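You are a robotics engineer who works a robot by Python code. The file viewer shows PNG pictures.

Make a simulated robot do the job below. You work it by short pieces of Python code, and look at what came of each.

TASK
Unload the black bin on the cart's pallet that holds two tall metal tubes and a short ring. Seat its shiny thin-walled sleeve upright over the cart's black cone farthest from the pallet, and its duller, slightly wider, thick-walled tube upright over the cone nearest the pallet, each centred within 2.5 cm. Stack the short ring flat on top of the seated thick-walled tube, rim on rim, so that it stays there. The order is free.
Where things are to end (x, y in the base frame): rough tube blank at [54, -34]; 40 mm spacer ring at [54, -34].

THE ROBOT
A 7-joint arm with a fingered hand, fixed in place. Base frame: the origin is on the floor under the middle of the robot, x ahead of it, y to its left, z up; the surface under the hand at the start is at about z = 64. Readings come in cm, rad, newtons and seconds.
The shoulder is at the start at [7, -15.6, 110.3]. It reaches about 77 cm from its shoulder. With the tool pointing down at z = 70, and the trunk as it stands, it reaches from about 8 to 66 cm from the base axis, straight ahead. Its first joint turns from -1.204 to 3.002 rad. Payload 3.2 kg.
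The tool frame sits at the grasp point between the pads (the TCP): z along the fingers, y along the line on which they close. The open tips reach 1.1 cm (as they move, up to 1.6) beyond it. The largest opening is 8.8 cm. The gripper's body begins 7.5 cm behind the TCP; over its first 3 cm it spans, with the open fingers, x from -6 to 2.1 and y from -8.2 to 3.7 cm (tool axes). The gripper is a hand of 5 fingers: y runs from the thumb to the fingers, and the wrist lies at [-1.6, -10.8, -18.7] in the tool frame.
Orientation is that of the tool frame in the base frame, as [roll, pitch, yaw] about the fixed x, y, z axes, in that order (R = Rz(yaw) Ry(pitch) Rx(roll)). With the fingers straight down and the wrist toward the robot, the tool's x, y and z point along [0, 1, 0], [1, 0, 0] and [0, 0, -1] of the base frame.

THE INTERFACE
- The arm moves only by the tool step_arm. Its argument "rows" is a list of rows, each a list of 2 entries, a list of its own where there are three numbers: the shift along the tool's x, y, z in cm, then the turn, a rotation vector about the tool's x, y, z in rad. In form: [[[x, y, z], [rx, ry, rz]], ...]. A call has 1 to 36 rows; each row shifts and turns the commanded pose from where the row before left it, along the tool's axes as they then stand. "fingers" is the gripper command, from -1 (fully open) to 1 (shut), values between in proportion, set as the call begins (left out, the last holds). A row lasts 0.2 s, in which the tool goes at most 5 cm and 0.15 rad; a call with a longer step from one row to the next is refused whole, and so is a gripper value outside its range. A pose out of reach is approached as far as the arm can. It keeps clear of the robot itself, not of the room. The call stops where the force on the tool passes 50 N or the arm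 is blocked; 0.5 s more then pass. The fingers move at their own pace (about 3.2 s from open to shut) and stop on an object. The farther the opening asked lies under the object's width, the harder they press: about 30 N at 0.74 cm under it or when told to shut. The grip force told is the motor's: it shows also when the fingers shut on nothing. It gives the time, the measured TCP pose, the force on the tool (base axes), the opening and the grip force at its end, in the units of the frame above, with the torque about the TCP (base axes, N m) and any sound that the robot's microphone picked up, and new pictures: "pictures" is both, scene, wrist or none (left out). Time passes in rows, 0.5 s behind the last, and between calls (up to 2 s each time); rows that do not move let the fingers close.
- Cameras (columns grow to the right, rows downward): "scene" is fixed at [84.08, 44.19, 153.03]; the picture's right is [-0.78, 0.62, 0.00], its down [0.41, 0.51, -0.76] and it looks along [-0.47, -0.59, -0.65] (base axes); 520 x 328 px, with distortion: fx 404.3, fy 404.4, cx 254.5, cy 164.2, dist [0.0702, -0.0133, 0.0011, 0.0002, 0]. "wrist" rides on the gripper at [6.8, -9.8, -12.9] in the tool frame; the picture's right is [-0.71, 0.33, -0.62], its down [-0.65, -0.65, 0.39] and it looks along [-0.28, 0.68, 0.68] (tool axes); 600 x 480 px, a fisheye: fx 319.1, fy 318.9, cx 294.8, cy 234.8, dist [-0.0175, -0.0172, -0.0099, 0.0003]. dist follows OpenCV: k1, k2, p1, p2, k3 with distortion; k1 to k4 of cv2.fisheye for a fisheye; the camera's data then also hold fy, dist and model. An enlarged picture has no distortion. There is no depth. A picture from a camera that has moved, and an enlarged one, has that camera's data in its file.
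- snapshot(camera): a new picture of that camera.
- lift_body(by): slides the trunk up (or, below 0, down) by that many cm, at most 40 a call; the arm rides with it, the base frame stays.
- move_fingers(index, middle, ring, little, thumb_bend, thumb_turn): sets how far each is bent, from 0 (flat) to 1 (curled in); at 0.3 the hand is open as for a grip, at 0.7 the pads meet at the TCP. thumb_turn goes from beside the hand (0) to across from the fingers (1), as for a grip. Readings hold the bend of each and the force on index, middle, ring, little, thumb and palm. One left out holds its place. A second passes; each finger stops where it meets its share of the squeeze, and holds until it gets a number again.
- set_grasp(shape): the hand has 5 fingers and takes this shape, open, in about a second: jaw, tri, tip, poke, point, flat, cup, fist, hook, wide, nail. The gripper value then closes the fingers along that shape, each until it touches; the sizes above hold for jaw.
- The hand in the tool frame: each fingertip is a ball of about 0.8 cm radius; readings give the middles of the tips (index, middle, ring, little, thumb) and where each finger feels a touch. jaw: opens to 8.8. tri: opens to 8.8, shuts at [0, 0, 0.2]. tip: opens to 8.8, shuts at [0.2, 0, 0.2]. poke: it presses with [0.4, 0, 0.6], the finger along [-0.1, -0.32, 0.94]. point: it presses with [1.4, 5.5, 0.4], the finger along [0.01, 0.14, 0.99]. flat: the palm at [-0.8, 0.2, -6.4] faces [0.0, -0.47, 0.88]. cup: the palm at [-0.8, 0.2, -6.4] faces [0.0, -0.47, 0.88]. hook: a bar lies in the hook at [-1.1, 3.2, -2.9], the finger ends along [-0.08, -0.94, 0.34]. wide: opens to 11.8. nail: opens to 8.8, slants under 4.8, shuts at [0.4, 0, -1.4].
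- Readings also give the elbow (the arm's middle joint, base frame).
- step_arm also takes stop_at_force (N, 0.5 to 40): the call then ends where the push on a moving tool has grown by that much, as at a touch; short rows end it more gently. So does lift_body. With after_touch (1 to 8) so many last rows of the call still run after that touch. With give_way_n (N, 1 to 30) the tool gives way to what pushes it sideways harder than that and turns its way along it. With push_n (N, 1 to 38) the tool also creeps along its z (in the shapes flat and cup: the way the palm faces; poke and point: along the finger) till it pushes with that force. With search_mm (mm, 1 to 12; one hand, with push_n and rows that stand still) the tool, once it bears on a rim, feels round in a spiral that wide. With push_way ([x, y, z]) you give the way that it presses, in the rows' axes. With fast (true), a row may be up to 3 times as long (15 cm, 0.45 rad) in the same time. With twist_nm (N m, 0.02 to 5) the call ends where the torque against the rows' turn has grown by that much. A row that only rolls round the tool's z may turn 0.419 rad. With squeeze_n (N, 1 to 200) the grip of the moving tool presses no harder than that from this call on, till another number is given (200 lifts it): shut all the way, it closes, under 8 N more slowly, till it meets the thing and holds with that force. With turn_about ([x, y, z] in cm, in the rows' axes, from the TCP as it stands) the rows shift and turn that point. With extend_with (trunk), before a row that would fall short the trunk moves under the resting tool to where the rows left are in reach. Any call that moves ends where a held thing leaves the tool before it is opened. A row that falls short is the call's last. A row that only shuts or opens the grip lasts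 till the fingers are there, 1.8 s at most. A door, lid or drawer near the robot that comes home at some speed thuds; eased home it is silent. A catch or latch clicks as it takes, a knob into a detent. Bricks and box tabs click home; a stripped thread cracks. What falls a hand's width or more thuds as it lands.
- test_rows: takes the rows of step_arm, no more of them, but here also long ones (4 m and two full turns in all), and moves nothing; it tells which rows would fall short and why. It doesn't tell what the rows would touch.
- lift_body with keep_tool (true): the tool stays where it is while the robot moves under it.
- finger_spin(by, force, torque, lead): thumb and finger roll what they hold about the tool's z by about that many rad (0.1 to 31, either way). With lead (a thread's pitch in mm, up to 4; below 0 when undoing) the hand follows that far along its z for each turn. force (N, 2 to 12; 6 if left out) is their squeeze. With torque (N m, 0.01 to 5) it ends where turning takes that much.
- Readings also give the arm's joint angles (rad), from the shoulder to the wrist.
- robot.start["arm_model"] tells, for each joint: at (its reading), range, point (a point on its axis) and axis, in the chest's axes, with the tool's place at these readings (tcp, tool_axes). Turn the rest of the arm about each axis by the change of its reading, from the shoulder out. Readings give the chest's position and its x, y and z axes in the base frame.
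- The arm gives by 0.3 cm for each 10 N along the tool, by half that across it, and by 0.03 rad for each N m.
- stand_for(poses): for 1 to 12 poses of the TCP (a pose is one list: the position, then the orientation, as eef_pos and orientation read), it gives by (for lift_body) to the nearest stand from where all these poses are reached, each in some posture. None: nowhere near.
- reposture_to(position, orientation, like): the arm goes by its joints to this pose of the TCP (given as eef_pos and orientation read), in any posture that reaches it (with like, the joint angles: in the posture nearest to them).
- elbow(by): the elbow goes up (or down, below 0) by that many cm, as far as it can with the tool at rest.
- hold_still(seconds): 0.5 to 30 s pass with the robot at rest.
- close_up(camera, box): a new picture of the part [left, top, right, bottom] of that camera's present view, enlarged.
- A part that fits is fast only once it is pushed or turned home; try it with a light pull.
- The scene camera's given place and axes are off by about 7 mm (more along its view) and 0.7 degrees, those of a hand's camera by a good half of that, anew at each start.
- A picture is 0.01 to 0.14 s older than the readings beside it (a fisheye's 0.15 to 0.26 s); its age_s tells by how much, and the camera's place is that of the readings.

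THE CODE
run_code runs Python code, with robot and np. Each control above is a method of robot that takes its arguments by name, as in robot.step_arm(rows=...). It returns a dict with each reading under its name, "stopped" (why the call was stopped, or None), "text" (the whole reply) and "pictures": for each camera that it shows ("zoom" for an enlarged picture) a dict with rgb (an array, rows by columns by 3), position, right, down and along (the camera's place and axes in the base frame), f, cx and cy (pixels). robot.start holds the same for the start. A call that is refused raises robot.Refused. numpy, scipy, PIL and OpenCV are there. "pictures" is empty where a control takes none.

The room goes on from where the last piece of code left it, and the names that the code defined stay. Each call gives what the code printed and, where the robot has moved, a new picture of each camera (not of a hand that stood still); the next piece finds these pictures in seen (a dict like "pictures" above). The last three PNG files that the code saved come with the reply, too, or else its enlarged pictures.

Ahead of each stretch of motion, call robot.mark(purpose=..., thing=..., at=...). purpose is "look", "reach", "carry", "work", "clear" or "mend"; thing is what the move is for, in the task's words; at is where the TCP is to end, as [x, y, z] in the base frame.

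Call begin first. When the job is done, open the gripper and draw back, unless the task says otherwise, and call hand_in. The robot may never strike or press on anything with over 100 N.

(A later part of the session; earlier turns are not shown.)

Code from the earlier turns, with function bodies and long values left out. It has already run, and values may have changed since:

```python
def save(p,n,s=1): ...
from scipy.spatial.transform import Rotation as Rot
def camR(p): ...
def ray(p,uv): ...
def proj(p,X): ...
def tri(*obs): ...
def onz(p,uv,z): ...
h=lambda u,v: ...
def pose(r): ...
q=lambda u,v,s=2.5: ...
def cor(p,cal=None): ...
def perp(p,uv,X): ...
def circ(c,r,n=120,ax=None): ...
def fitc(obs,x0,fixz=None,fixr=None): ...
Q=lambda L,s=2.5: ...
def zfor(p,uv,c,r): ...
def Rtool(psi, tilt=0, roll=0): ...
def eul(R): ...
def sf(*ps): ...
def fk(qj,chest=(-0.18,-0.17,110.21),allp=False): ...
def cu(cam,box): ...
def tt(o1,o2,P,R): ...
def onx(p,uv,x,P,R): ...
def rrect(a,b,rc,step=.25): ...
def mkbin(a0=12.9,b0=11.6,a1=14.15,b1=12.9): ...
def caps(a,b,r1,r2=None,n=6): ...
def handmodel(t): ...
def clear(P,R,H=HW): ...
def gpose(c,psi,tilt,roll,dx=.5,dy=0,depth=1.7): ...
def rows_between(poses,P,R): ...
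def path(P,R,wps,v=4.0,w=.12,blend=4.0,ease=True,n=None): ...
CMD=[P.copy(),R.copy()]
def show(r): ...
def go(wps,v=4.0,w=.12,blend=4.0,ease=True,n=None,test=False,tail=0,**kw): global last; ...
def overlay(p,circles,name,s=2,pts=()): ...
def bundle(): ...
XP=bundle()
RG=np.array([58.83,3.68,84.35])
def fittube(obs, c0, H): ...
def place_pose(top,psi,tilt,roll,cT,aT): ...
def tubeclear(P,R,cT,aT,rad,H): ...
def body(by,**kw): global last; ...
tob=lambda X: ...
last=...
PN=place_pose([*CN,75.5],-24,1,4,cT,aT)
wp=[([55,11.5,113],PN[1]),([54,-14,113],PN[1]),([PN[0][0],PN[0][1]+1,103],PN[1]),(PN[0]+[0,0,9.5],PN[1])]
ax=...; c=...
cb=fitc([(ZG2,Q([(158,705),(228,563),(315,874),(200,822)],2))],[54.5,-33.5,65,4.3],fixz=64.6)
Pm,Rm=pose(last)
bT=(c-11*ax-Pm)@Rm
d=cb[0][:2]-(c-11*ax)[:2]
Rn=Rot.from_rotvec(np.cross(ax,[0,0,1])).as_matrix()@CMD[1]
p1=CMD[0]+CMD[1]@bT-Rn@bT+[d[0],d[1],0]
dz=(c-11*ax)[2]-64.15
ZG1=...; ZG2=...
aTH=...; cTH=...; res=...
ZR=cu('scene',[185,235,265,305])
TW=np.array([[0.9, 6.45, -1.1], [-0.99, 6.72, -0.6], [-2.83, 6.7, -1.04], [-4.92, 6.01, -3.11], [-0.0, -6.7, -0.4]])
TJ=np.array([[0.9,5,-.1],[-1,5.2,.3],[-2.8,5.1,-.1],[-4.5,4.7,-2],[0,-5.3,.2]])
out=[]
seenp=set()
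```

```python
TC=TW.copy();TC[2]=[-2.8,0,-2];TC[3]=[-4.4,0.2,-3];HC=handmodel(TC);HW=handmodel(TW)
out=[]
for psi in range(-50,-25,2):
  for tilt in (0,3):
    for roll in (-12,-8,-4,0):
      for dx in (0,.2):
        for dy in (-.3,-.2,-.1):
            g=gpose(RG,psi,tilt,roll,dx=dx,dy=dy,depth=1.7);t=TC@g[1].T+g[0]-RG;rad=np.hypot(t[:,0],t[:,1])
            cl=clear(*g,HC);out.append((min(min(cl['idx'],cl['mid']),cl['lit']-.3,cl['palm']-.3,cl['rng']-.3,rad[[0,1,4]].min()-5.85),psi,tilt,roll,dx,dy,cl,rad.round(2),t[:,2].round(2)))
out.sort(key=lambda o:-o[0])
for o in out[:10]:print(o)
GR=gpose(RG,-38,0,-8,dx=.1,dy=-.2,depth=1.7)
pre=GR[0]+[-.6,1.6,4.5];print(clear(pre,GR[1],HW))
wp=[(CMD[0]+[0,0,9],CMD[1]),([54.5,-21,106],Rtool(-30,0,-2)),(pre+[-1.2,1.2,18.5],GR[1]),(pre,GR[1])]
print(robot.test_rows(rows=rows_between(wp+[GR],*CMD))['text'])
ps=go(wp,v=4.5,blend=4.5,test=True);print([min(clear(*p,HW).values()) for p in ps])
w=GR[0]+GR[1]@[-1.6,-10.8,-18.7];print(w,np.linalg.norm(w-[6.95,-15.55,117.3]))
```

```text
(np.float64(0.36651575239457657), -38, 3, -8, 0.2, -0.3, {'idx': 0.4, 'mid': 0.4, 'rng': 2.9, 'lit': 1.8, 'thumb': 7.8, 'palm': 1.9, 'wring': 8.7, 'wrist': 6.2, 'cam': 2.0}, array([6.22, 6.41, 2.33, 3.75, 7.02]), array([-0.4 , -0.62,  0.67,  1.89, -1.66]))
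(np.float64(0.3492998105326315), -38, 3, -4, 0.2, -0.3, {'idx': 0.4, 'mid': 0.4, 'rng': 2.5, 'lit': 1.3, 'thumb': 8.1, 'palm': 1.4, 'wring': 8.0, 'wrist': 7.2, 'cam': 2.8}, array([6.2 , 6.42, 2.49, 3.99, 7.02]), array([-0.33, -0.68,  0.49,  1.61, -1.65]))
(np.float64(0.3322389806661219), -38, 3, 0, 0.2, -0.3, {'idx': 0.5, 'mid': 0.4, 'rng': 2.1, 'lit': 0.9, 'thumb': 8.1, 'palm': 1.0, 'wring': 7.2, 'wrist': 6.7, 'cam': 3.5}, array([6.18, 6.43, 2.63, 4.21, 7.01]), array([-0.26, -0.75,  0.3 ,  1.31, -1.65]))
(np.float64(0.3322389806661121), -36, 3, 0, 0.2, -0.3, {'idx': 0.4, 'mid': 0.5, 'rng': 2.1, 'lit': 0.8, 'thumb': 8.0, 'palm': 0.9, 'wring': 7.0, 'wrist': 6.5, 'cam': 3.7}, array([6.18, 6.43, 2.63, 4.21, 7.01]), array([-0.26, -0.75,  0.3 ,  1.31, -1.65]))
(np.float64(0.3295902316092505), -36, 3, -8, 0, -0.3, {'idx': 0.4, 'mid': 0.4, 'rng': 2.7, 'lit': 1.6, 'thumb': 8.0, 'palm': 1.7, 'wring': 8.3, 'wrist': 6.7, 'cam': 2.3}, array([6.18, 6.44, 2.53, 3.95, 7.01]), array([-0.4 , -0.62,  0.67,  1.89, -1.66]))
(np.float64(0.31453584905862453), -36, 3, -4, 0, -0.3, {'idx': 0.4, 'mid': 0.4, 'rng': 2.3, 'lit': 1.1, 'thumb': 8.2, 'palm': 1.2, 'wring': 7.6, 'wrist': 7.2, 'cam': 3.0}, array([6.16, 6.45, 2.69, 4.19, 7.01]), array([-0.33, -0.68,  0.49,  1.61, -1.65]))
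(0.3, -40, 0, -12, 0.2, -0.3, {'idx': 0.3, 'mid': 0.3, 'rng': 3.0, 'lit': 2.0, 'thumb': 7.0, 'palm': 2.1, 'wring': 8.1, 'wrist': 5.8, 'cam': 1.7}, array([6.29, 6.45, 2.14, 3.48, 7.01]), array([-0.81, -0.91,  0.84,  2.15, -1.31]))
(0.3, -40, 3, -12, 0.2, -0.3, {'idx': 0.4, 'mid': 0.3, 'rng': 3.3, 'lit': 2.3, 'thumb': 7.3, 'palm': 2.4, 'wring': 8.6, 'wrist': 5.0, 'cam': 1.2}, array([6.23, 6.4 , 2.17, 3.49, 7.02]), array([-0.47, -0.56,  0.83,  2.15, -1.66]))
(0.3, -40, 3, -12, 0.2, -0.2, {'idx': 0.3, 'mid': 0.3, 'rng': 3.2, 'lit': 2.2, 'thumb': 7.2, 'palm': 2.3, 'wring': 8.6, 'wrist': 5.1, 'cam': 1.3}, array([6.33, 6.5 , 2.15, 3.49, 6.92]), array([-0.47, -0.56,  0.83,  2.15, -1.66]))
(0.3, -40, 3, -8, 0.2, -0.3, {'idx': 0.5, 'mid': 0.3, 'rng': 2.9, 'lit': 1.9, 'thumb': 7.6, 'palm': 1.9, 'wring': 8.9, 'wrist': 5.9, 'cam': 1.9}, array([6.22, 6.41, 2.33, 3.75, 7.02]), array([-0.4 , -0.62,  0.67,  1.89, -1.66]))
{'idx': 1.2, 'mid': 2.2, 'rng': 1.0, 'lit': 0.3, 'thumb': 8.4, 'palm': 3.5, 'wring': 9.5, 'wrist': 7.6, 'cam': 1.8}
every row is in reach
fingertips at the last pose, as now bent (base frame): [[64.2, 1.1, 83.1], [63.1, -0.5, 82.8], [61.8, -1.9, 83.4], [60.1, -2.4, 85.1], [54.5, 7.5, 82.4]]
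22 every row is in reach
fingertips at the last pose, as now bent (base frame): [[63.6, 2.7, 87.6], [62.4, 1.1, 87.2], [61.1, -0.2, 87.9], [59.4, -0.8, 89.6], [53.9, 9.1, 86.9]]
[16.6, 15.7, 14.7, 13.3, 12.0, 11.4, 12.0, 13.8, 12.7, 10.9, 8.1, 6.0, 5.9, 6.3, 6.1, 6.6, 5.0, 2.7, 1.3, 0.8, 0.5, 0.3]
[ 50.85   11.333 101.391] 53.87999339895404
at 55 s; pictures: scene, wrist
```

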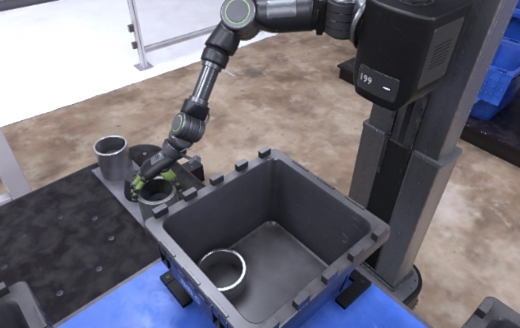

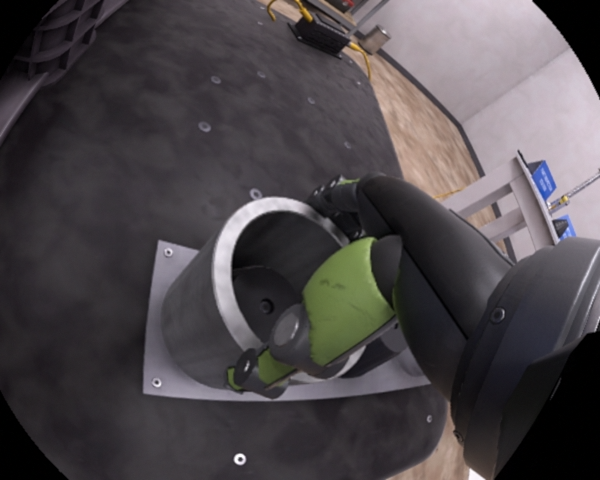

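```python
GR=gpose(RG,-37,2,-4,dx=.1,dy=-.25,depth=1.9)
pre=GR[0]+[-1,2.4,5.0];print(clear(pre,GR[1],HW))
robot.mark(purpose='clear',thing='thick-walled tube',at=CMD[0].tolist())
last=robot.step_arm(rows=[[[0,0,0],[0,0,0]]],fingers=-1);show(last)
Pm,Rm=pose(last);t=np.array(last['fingertips'])@Rm.T+Pm-cTH;print('tip radii',np.hypot(t[:,0],t[:,1]))
wp=[(CMD[0]+[0,0,9],CMD[1]),([54.5,-21,106],Rtool(-30,1,0)),(pre+[-1,.6,18],GR[1]),(pre,GR[1])]
ps=go(wp,v=4.5,blend=4.5,test=True);cl=[min(clear(*p,HW).values()) for p in ps];print(cl)
if last['gripper_width']>11.4 and max(last['finger forces'])<1 and min(cl)>=.5:
    robot.mark(purpose='reach',thing='short ring',at=GR[0].tolist())
    go(wp,v=4.5,blend=4.5)
    if not last['stopped']:
        last=robot.move_fingers(ring=1,little=1);show(last)
    ZA1=cu('wrist',[170,170,380,400]);ZA3=cu('scene',[185,225,295,315])
    P1,R1=pose(last);tips1=np.array(last['fingertips'])@R1.T+P1
    cs=[(RG-[0,0,.1],4.4),(RG-[0,0,.1],5)]
    overlay(ZA1,cs,'a.png',2,tips1);overlay(ZA3,cs,'c.png',2.5,tips1)
```

```text
{'idx': 1.6, 'mid': 2.6, 'rng': 1.9, 'lit': 1.1, 'thumb': 9.4, 'palm': 4.1, 'wring': 9.1, 'wrist': 7.5, 'cam': 1.7}
None
clock: 57.5
eef_pos: [54.74, -32.97, 74.13]
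orientation: [-3.138, -0.064, 1.152]
wrist_force: [-0.2, -0.5, -0.2]
mean force: [-0.59, -0.15, -1.54]
moment: [-0.01, 0.05, 0.0]
gripper_width: 11.72
finger_force: 0.1
bend: [0.19, 0.2, 0.19, 0.11, 0.0, 0.96]
finger forces: [0.0, 0.0, 0.0, 0.1, 0.1, 0.0]
fingertips: [[0.92, 6.56, -1.11], [-0.97, 6.67, -0.66], [-2.74, 6.67, -1.13], [-4.83, 5.84, -2.79], [-0.08, -6.71, -0.4]]
joint angles: [1.539, 0.949, 0.742, 1.344, 0.696, 0.412, -1.436]
elbow: [22.85, -34.77, 114.43]
joints allow a turn about the tool's z of: [1.396, -1.222]
trunk travel left (down, up): [-79.8, 4.2]
chest position: [0.06, -0.12, 117.23]
tip radii [6.52  6.545 6.955 7.334 6.872]
22 every row is in reach
fingertips at the last pose, as now bent (base frame): [[63.6, 3.3, 88.6], [62.6, 1.6, 88.2], [61.4, 0.2, 88.8], [59.6, -0.7, 90.6], [52.5, 10.4, 87.4]]
[16.6, 15.7, 14.7, 13.4, 12.1, 11.5, 12.1, 13.9, 12.7, 10.9, 8.1, 5.8, 5.6, 6.3, 6.1, 6.6, 5.4, 3.1, 1.9, 1.5, 1.2, 1.1]
None
clock: 62.3
eef_pos: [57.84, 6.36, 87.14]
orientation: [3.096, 0.071, 0.922]
wrist_force: [0.3, 0.3, 0.6]
moment: [-0.04, -0.01, 0.02]
gripper_width: 11.74
finger_force: 0.0
bend: [0.19, 0.2, 0.19, 0.08, 0.0, 0.97]
finger forces: [0.0, 0.0, 0.1, 0.1, 0.1, 0.0]
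fingertips: [[0.92, 6.56, -1.11], [-0.97, 6.67, -0.66], [-2.74, 6.67, -1.13], [-4.86, 5.92, -2.95], [-0.01, -6.81, -0.45]]
joint angles: [1.67, -0.197, 0.911, 0.946, 1.375, 1.304, -1.267]
elbow: [30.74, -8.53, 117.88]
joints allow a turn about the tool's z of: [0.175, -1.222]
trunk travel left (down, up): [-79.8, 4.2]
chest position: [0.16, -0.04, 117.28]
meas-cmd [ 0.149  0.05  -0.31 ] [-0.007 -0.008  0.   ]
None
clock: 63.7
eef_pos: [57.83, 6.35, 87.16]
orientation: [3.095, 0.07, 0.921]
wrist_force: [0.4, -0.6, 0.2]
mean force: [0.07, -0.1, 0.0]
moment: [-0.04, 0.01, 0.0]
gripper_width: 11.93
finger_force: 0.0
bend: [0.19, 0.2, 0.62, 0.58, 0.0, 0.97]
finger forces: [0.0, 0.0, 0.1, 0.0, 0.0, 0.0]
fingertips: [[0.92, 6.56, -1.11], [-0.97, 6.67, -0.66], [-3.2, 1.81, -0.28], [-5.19, 2.3, -1.33], [-0.01, -6.81, -0.45]]
joint angles: [1.67, -0.197, 0.911, 0.948, 1.374, 1.304, -1.265]
elbow: [30.99, -8.7, 117.82]
trunk travel left (down, up): [-79.8, 4.2]
chest position: [0.16, -0.04, 117.28]
at 64 s; pictures: scene, wrist, a.png, c.png
```

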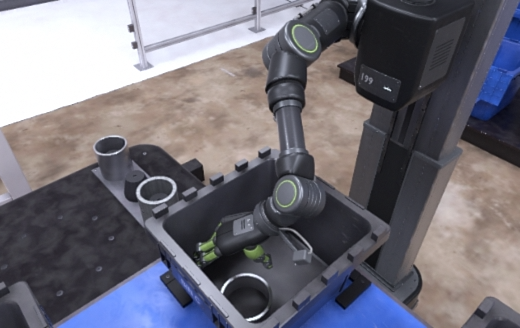

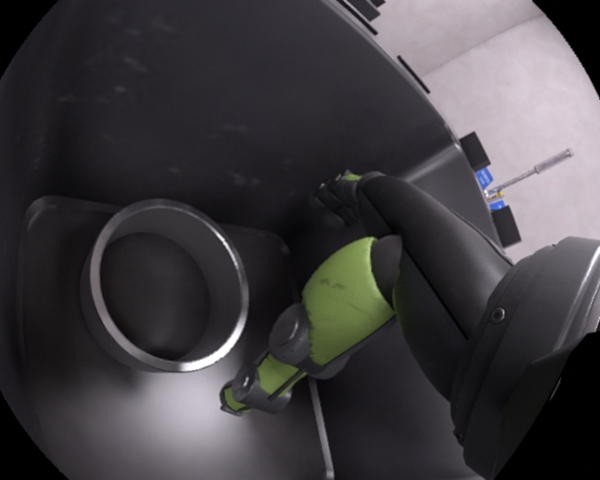

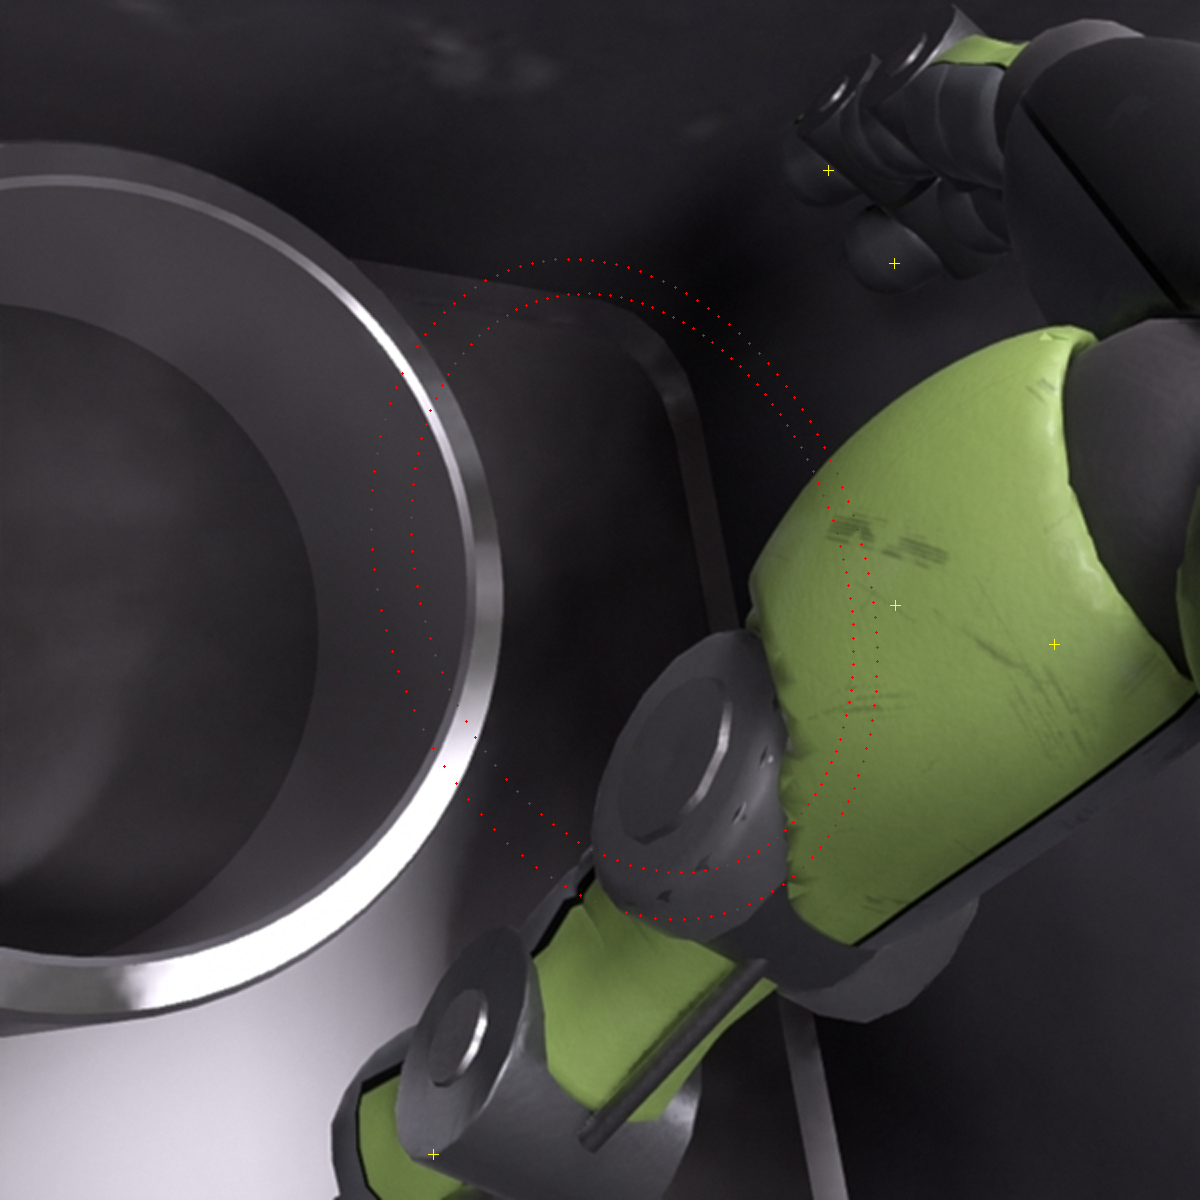

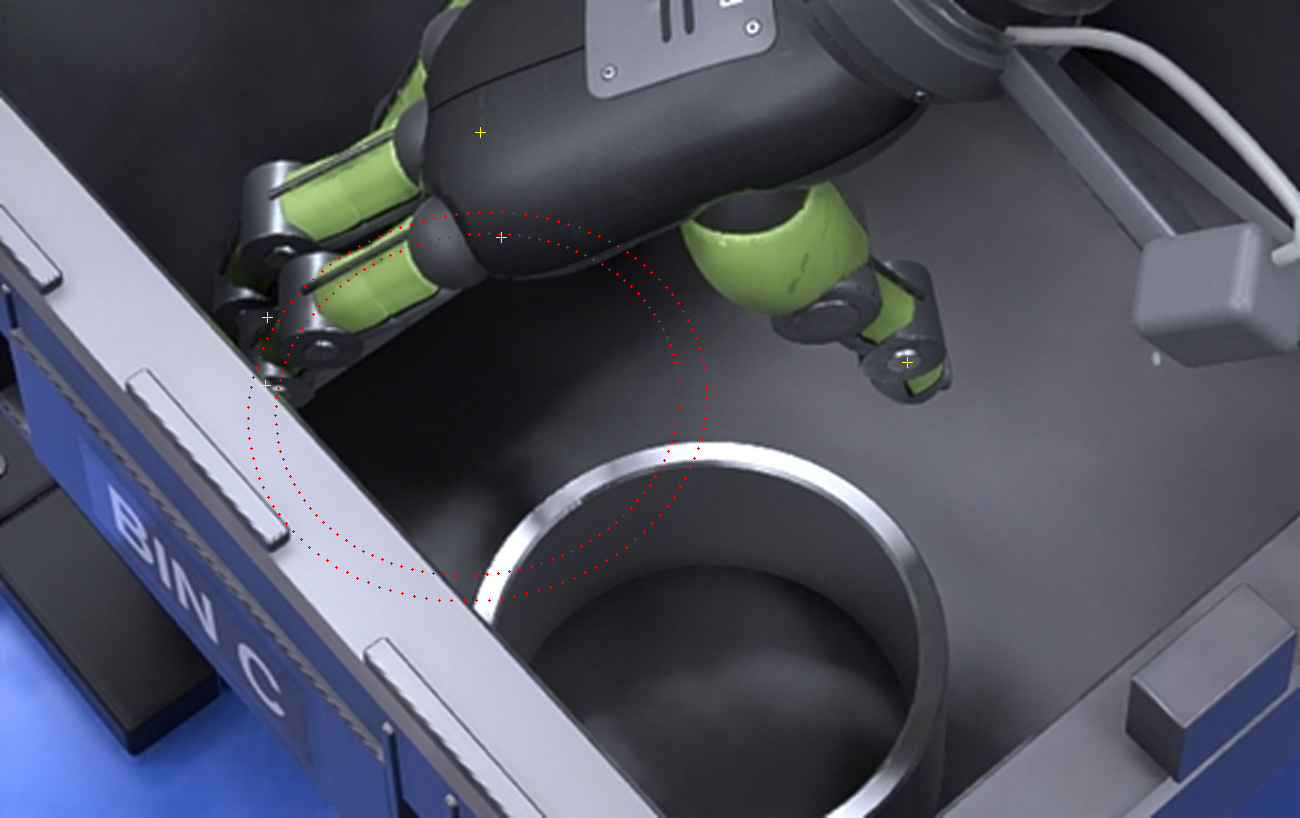

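```python
ZB=cu('wrist',[95,200,250,372]);ZC=cu('scene',[85,125,215,235]);ZD2=cu('scene',[205,262,290,325])
save(ZB,'a.png',2);overlay(ZC,[([54.6,-33.4,75.45],4.4),([54.6,-33.4,75.45],5.4),([55.9,-59.8,75.45],4.4),([55.9,-59.8,75.45],5)],'b.png',2.5);overlay(ZD2,[],'c.png',2.5,[XP['l5a'],XP['l5b']])
rg=fitc([(ZA1,Q([(55,186),(467,585),(90,957),(350,310),(345,860)],2)),(ZA3,Q([(705,466),(917,660),(494,625),(826,815)]))],[59,12,84.3,4.4]);print(rg,tob(rg[0]))
print(fitc([(ZA1,Q([(55,186),(467,585),(90,957),(350,310),(345,860)],2))],[59,12,84.3,4.4],fixr=4.4))
print(fitc([(ZA3,Q([(705,466),(917,660),(494,625),(826,815)]))],[59,12,84.3,4.4],fixz=84.25))
W5=dict(seen['wrist']);W5['cam']='w'
print('floor edge',tob(onz(cor(ZA1),Q([(360,260),(590,298),(700,430),(738,625)],2),80.35)),tob(onz(cor(W5),[(60,196),(110,204),(20,280),(22,380)],80.35)))
```

```text
(array([58.828, 11.648, 84.277,  4.379]), 0.028) [[6.84 2.12]]
(array([58.89 , 11.552, 84.111,  4.4  ]), 0.008)
(array([58.793, 11.619, 84.25 ,  4.404]), 0.005)
floor edge [[ 12.901  -3.8  ]
 [ 12.897  -9.046]
 [ 10.286 -11.472]
 [  6.275 -11.486]] [[12.962  8.858]
 [12.986  5.118]
 [ 7.221 11.14 ]
 [ 1.473 11.476]]
at 64 s; pictures: a.png, b.png, c.png
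```

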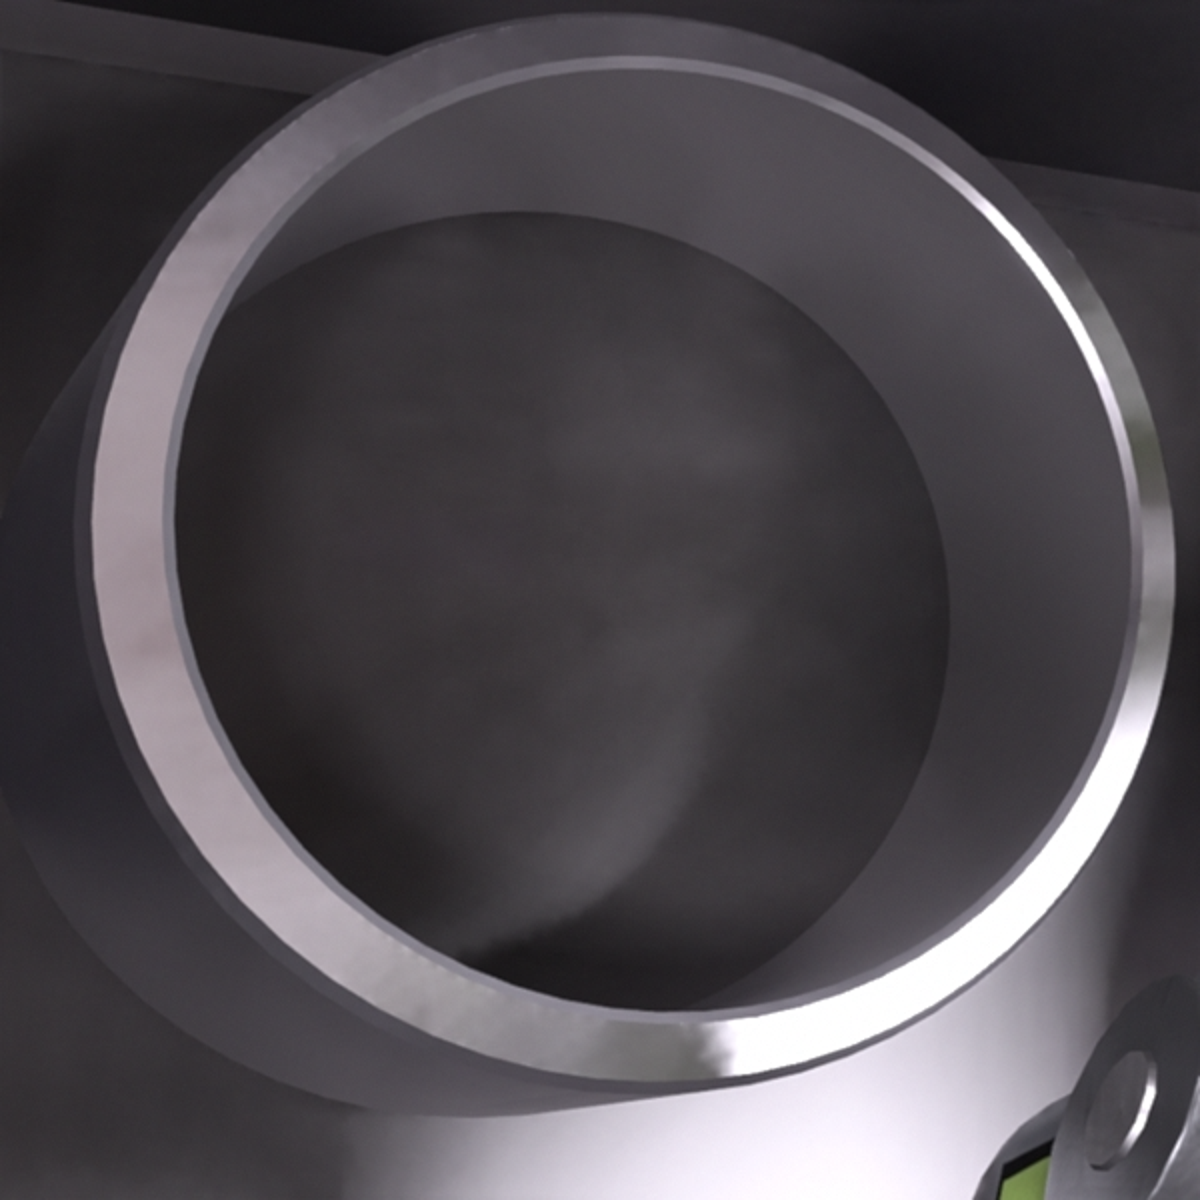

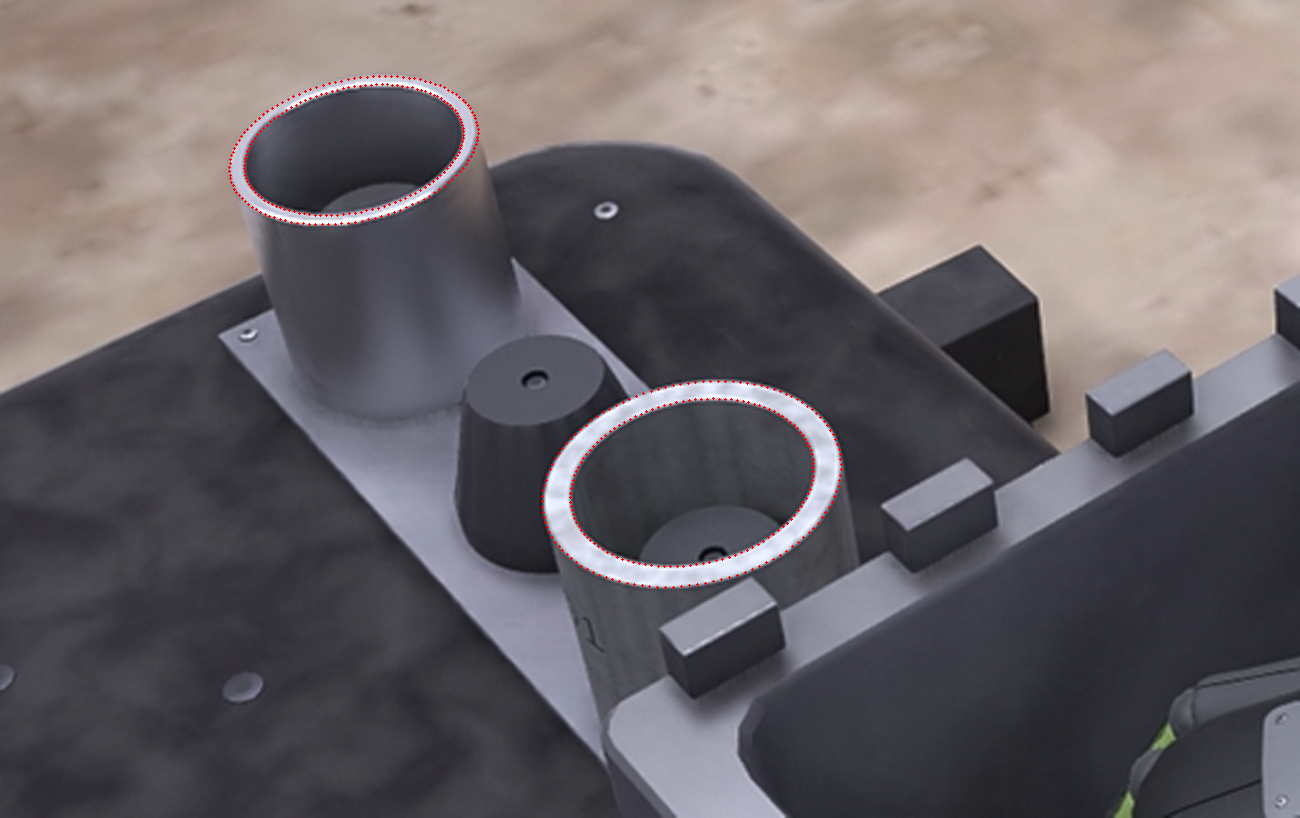

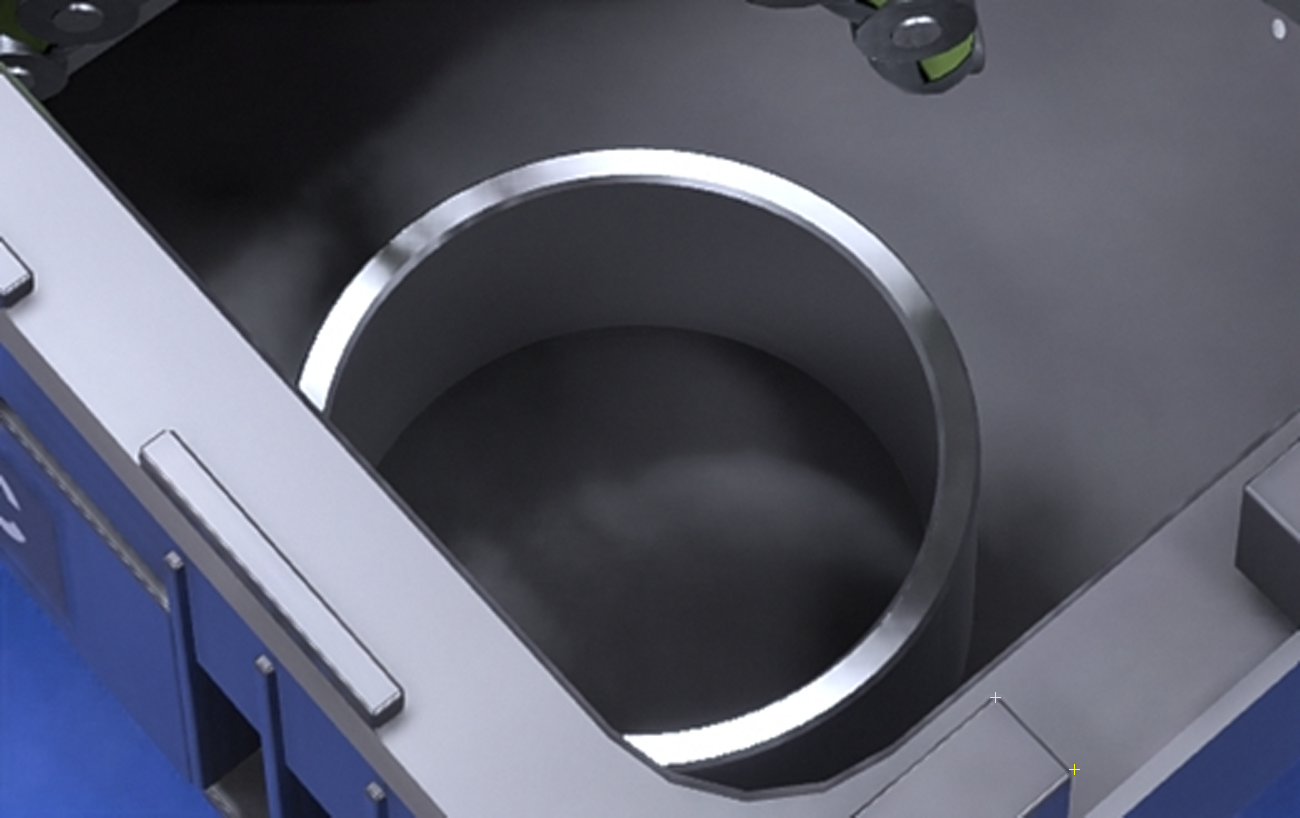

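```python
RG=np.array([58.86,11.58,84.3])
out=[]
for u in (0,.2):
  T=TW*(1-u)+TJ*u;H=handmodel(T)
  for psi in (-60,-50,-40,35,40,45,50,55,60,65,70):
    for tilt in (-3,0,3):
      for roll in (-14,-8,-4,0,4):
        for dx in (0.2,.5):
          for dy in (-.2,0):
            g=gpose(RG,psi,tilt,roll,dx=dx,dy=dy,depth=1.8);t=T@g[1].T+g[0]-RG;rad=np.hypot(t[:,0],t[:,1])
            cl=clear(*g,H);out.append((min(min(cl.values()),rad.min()-5.8),u,psi,tilt,roll,dx,dy,cl,rad.round(2),t[:,2].round(2)))
out.sort(key=lambda o:-o[0])
seenp=set()
for o in out:
    if o[2] not in seenp: seenp.add(o[2]);print(o)
for psi in (35,45,55,60,70):
  for roll in (0,-8):
    g=gpose(RG,psi,0,roll,depth=1.8)
    print(psi,roll,robot.test_rows(rows=rows_between([([55.5,9.5,91],Rtool(10,0,roll)),(g[0]+[-.5,0,5],g[1]),g],*CMD))['text'].split('fingertips')[0])
```

```text
(np.float64(0.32740671956337497), 0.2, 70, 3, -14, 0.5, -0.2, {'idx': 2.8, 'mid': 2.7, 'rng': 1.3, 'lit': 0.4, 'thumb': 6.8, 'palm': 2.9, 'wring': 5.5, 'wrist': 1.6, 'cam': 4.4}, array([6.13, 6.18, 6.42, 6.37, 6.65]), array([-0.82, -0.82,  0.04,  2.47, -1.86]))
(0.1, 0.2, 65, 3, -14, 0.5, -0.2, {'idx': 2.9, 'mid': 2.2, 'rng': 0.9, 'lit': 0.1, 'thumb': 7.1, 'palm': 2.9, 'wring': 5.9, 'wrist': 2.2, 'cam': 3.9}, array([6.13, 6.18, 6.42, 6.37, 6.65]), array([-0.82, -0.82,  0.04,  2.47, -1.86]))
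(-0.1, 0, -40, 3, 0, 0.2, 0, {'idx': -0.0, 'mid': 1.0, 'rng': 2.3, 'lit': 4.5, 'thumb': 4.0, 'palm': 3.4, 'wring': 3.5, 'wrist': 0.5, 'cam': -0.1}, array([6.48, 6.73, 7.14, 7.51, 6.71]), array([-0.36, -0.85, -0.41,  1.62, -1.75]))
(-0.1, 0.2, 60, 3, -14, 0.5, -0.2, {'idx': 3.0, 'mid': 1.8, 'rng': 0.5, 'lit': -0.1, 'thumb': 7.4, 'palm': 2.9, 'wring': 6.3, 'wrist': 3.0, 'cam': 3.5}, array([6.13, 6.18, 6.42, 6.37, 6.65]), array([-0.82, -0.82,  0.04,  2.47, -1.86]))
(-0.2, 0, -50, -3, -4, 0.2, 0, {'idx': 0.5, 'mid': 1.8, 'rng': 3.3, 'lit': 5.3, 'thumb': 3.3, 'palm': 2.6, 'wring': 3.1, 'wrist': 0.3, 'cam': -0.2}, array([6.6 , 6.79, 7.22, 7.64, 6.67]), array([-1.1 , -1.49, -0.92,  1.33, -1.05]))
(-0.3, 0.2, 55, 3, -14, 0.5, -0.2, {'idx': 3.1, 'mid': 1.4, 'rng': 0.2, 'lit': -0.3, 'thumb': 7.8, 'palm': 2.9, 'wring': 6.8, 'wrist': 3.8, 'cam': 3.2}, array([6.13, 6.18, 6.42, 6.37, 6.65]), array([-0.82, -0.82,  0.04,  2.47, -1.86]))
(-0.5, 0, -60, -3, -4, 0.2, 0, {'idx': 1.3, 'mid': 2.9, 'rng': 4.5, 'lit': 5.6, 'thumb': 2.7, 'palm': 2.7, 'wring': 2.5, 'wrist': -0.5, 'cam': -0.3}, array([6.6 , 6.79, 7.22, 7.64, 6.67]), array([-1.1 , -1.49, -0.92,  1.33, -1.05]))
(-0.5, 0.2, 50, 3, -14, 0.5, -0.2, {'idx': 2.6, 'mid': 1.0, 'rng': -0.1, 'lit': -0.5, 'thumb': 8.2, 'palm': 3.0, 'wring': 7.4, 'wrist': 4.6, 'cam': 3.0}, array([6.13, 6.18, 6.42, 6.37, 6.65]), array([-0.82, -0.82,  0.04,  2.47, -1.86]))
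(-0.6, 0.2, 40, 3, -14, 0.5, -0.2, {'idx': 1.7, 'mid': 0.3, 'rng': -0.6, 'lit': -0.6, 'thumb': 9.1, 'palm': 3.1, 'wring': 8.5, 'wrist': 5.5, 'cam': 3.0}, array([6.13, 6.18, 6.42, 6.37, 6.65]), array([-0.82, -0.82,  0.04,  2.47, -1.86]))
(-0.6, 0.2, 45, 3, -14, 0.5, -0.2, {'idx': 2.1, 'mid': 0.6, 'rng': -0.4, 'lit': -0.6, 'thumb': 8.7, 'palm': 3.0, 'wring': 7.9, 'wrist': 5.6, 'cam': 3.0}, array([6.13, 6.18, 6.42, 6.37, 6.65]), array([-0.82, -0.82,  0.04,  2.47, -1.86]))
(-0.7, 0, 35, -3, -8, 0.5, -0.2, {'idx': 0.9, 'mid': -0.4, 'rng': -0.7, 'lit': -0.7, 'thumb': 8.9, 'palm': 2.0, 'wring': 8.8, 'wrist': 7.3, 'cam': 5.2}, array([6.48, 6.56, 6.91, 7.18, 6.89]), array([-1.17, -1.42, -0.73,  1.64, -1.05]))
35 0 every row is in reach

35 -8 every row is in reach

45 0 every row is in reach

45 -8 every row is in reach

55 0 would fall short: row 2, 3 (row 2: joint 7 at its end (1 is at the shoulder); short by 0.8 cm and 0.122 rad; another posture of the arm reaches the last pose; with extend_with the robot looks for a place from which the rows are in reach)

55 -8 would fall short: row 3 (row 3: joint 7 at its end (1 is at the shoulder); short by 4.8 cm and 0.017 rad; another posture of the arm reaches the last pose; with extend_with the robot looks for a place from which the rows are in reach)

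60 0 would fall short: row 2, 3 (row 2: joint 7 at its end (1 is at the shoulder); short by 1.1 cm and 0.192 rad; another posture of the arm reaches the last pose; with extend_with the robot looks for a place from which the rows are in reach)

60 -8 would fall short: row 2, 3 (row 2: joint 7 at its end (1 is at the shoulder); short by 0.6 cm and 0.105 rad; another posture of the arm reaches the last pose; with extend_with the robot looks for a place from which the rows are in reach)

70 0 would fall short: row 2, 3 (row 2: joint 7 at its end (1 is at the shoulder); short by 1.7 cm and 0.367 rad; another posture of the arm reaches the last pose; with extend_with the robot looks for a place from which the rows are in reach)

70 -8 would fall short: row 2, 3 (row 2: joint 7 at its end (1 is at the shoulder); short by 1.2 cm and 0.279 rad; another posture of the arm reaches the last pose; with extend_with the robot looks for a place from which the rows are in reach)
at 64 s; pictures: scene, wrist
```

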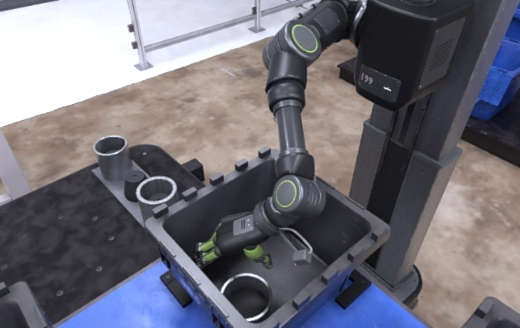

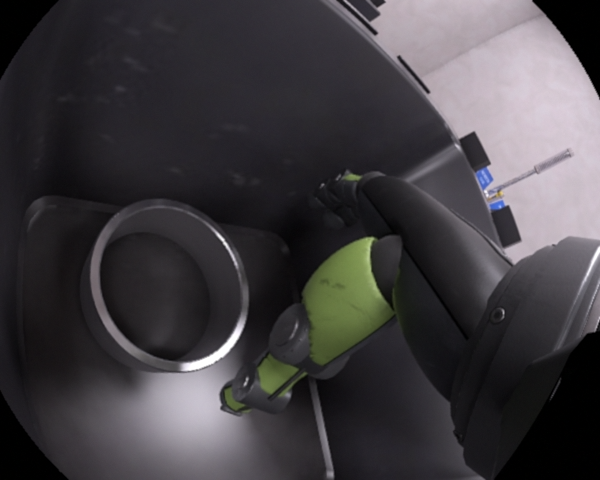

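```python
TN=np.array(last['fingertips']);HN=handmodel(TN)
for psi in (42,45,48,51):
  for tilt,roll in ((0,0),(2,-4),(2,-8)):
    g=gpose(RG,psi,tilt,roll,dx=.15,dy=-.1,depth=1.8);t=TN@g[1].T+g[0]-RG
    print(psi,tilt,roll,clear(*g,HN),np.hypot(t[:,0],t[:,1]),t[:,2],robot.test_rows(rows=rows_between([([55.5,9,89],Rtool(5,0,roll)),(g[0]+[-.5,0,5],g[1]),g],*CMD))['text'].split('fingertips')[0][:90])
```

```text
42 0 0 {'idx': 1.1, 'mid': -0.2, 'rng': 1.8, 'lit': 0.5, 'thumb': 8.3, 'palm': 1.1, 'wring': 6.1, 'wrist': 3.4, 'cam': 6.0} [6.548 6.621 3.497 5.499 6.911] [-0.69 -1.14 -1.52 -0.47 -1.35] every row is in reach

42 2 -4 {'idx': 1.2, 'mid': -0.1, 'rng': 2.1, 'lit': 0.7, 'thumb': 8.5, 'palm': 1.7, 'wring': 6.5, 'wrist': 3.8, 'cam': 5.0} [6.521 6.586 3.464 5.378 6.924] [-0.529 -0.842 -1.235 -0.032 -1.588] every row is in reach

42 2 -8 {'idx': 1.3, 'mid': -0.1, 'rng': 2.2, 'lit': 0.8, 'thumb': 8.5, 'palm': 2.1, 'wring': 7.2, 'wrist': 4.8, 'cam': 4.3} [6.536 6.578 3.423 5.254 6.924] [-0.6   -0.779 -1.015  0.318 -1.591] every row is in reach

45 0 0 {'idx': 1.4, 'mid': -0.0, 'rng': 1.8, 'lit': 0.4, 'thumb': 8.2, 'palm': 1.0, 'wring': 5.9, 'wrist': 3.0, 'cam': 6.1} [6.548 6.621 3.497 5.499 6.911] [-0.69 -1.14 -1.52 -0.47 -1.35] every row is in reach

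45 2 -4 {'idx': 1.5, 'mid': 0.1, 'rng': 2.1, 'lit': 0.6, 'thumb': 8.2, 'palm': 1.6, 'wring': 6.2, 'wrist': 3.4, 'cam': 5.0} [6.521 6.586 3.464 5.378 6.924] [-0.529 -0.842 -1.235 -0.032 -1.588] every row is in reach

45 2 -8 {'idx': 1.5, 'mid': 0.1, 'rng': 2.1, 'lit': 0.7, 'thumb': 8.2, 'palm': 2.0, 'wring': 6.9, 'wrist': 4.3, 'cam': 4.4} [6.536 6.578 3.423 5.254 6.924] [-0.6   -0.779 -1.015  0.318 -1.591] every row is in reach

48 0 0 {'idx': 1.7, 'mid': 0.2, 'rng': 1.8, 'lit': 0.3, 'thumb': 7.9, 'palm': 0.9, 'wring': 5.7, 'wrist': 2.7, 'cam': 6.2} [6.548 6.621 3.497 5.499 6.911] [-0.69 -1.14 -1.52 -0.47 -1.35] would fall short: row 3 (row 3: joint 7 at its end (1 is at the shoulder); short by 4.8 cm
48 2 -4 {'idx': 1.8, 'mid': 0.3, 'rng': 2.0, 'lit': 0.5, 'thumb': 7.9, 'palm': 1.5, 'wring': 6.0, 'wrist': 3.0, 'cam': 5.1} [6.521 6.586 3.464 5.378 6.924] [-0.529 -0.842 -1.235 -0.032 -1.588] every row is in reach

48 2 -8 {'idx': 1.8, 'mid': 0.3, 'rng': 2.1, 'lit': 0.6, 'thumb': 7.9, 'palm': 1.9, 'wring': 6.6, 'wrist': 3.9, 'cam': 4.4} [6.536 6.578 3.423 5.254 6.924] [-0.6   -0.779 -1.015  0.318 -1.591] every row is in reach

51 0 0 {'idx': 1.9, 'mid': 0.4, 'rng': 1.8, 'lit': 0.2, 'thumb': 7.7, 'palm': 0.8, 'wring': 5.6, 'wrist': 2.4, 'cam': 6.4} [6.548 6.621 3.497 5.499 6.911] [-0.69 -1.14 -1.52 -0.47 -1.35] would fall short: row 2, 3 (row 2: joint 7 at its end (1 is at the shoulder); short by 0.3
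51 2 -4 {'idx': 2.0, 'mid': 0.5, 'rng': 2.0, 'lit': 0.4, 'thumb': 7.7, 'palm': 1.4, 'wring': 5.8, 'wrist': 2.6, 'cam': 5.3} [6.521 6.586 3.464 5.378 6.924] [-0.529 -0.842 -1.235 -0.032 -1.588] would fall short: row 3 (row 3: joint 7 at its end (1 is at the shoulder); short by 5.0 cm
51 2 -8 {'idx': 2.1, 'mid': 0.6, 'rng': 2.0, 'lit': 0.5, 'thumb': 7.7, 'palm': 1.9, 'wring': 6.4, 'wrist': 3.4, 'cam': 4.5} [6.536 6.578 3.423 5.254 6.924] [-0.6   -0.779 -1.015  0.318 -1.591] every row is in reach
at 64 s; pictures: scene, wrist
```

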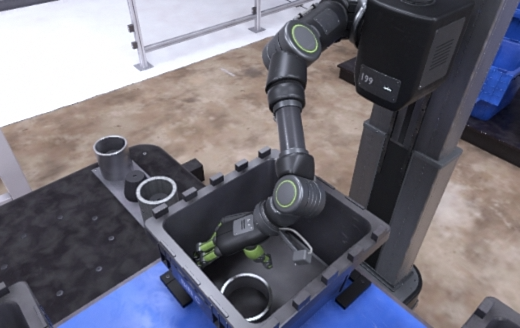

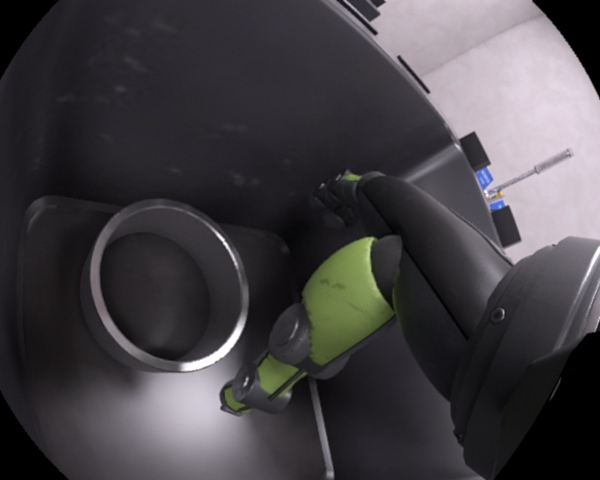

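```python
GR=gpose(RG,49,2,-8,dx=.2,dy=-.15,depth=1.9)
wp=[([56.3,9,88.6],Rtool(3,2,-6)),(GR[0]+[-.4,0,4.6],GR[1])]
ps=go(wp,v=4,w=.135,blend=8,test=True);cl=[min(clear(*p,HN).values()) for p in ps];print(cl)
if min(cl)>=.6:
    robot.mark(purpose='reach',thing='short ring',at=GR[0].tolist())
    go(wp,v=4,w=.135,blend=8)
    ZA1=cu('wrist',[170,170,380,400]);ZA3=cu('scene',[200,240,300,325])
    P1,R1=pose(last);tips1=np.array(last['fingertips'])@R1.T+P1
    cs=[(RG-[0,0,.1],4.4),(RG-[0,0,.1],5)]
    overlay(ZA1,cs,'a.png',2,tips1);overlay(ZA3,cs,'c.png',2.5,tips1)
```

```text
15 every row is in reach
fingertips at the last pose, as now bent (base frame): [[61.8, 17.2, 88.0], [63.4, 16.1, 87.8], [61.9, 10.9, 87.5], [63.6, 10.1, 88.9], [53.9, 6.5, 86.9]]
[1.5, 1.4, 1.4, 1.4, 1.5, 1.6, 1.6, 1.5, 1.3, 1.1, 1.0, 1.0, 1.1, 1.2, 1.2]
None
clock: 67.2
eef_pos: [58.38, 11.74, 86.83]
orientation: [3.104, 0.151, 2.422]
wrist_force: [0.6, -0.6, -0.4]
moment: [0.03, 0.02, 0.01]
gripper_width: 11.93
finger_force: 0.0
bend: [0.19, 0.2, 1.0, 0.97, 0.0, 0.97]
finger forces: [0.1, 0.0, 0.0, 0.0, 0.0, 0.0]
fingertips: [[0.92, 6.56, -1.11], [-0.97, 6.67, -0.66], [-2.83, -0.72, -5.31], [-3.99, -1.14, -5.42], [-0.01, -6.81, -0.45]]
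joint angles: [1.731, 0.108, 0.899, 1.215, 1.545, 0.393, -2.751]
elbow: [31.51, -16.17, 119.69]
joints allow a turn about the tool's z of: [0.0, 0.0]
trunk travel left (down, up): [-79.8, 4.2]
chest position: [0.16, -0.07, 117.28]
meas-cmd [ 0.169  0.142 -0.17 ] [-0.006 -0.01   0.001]
at 67 s; pictures: scene, wrist, a.png, c.png
```

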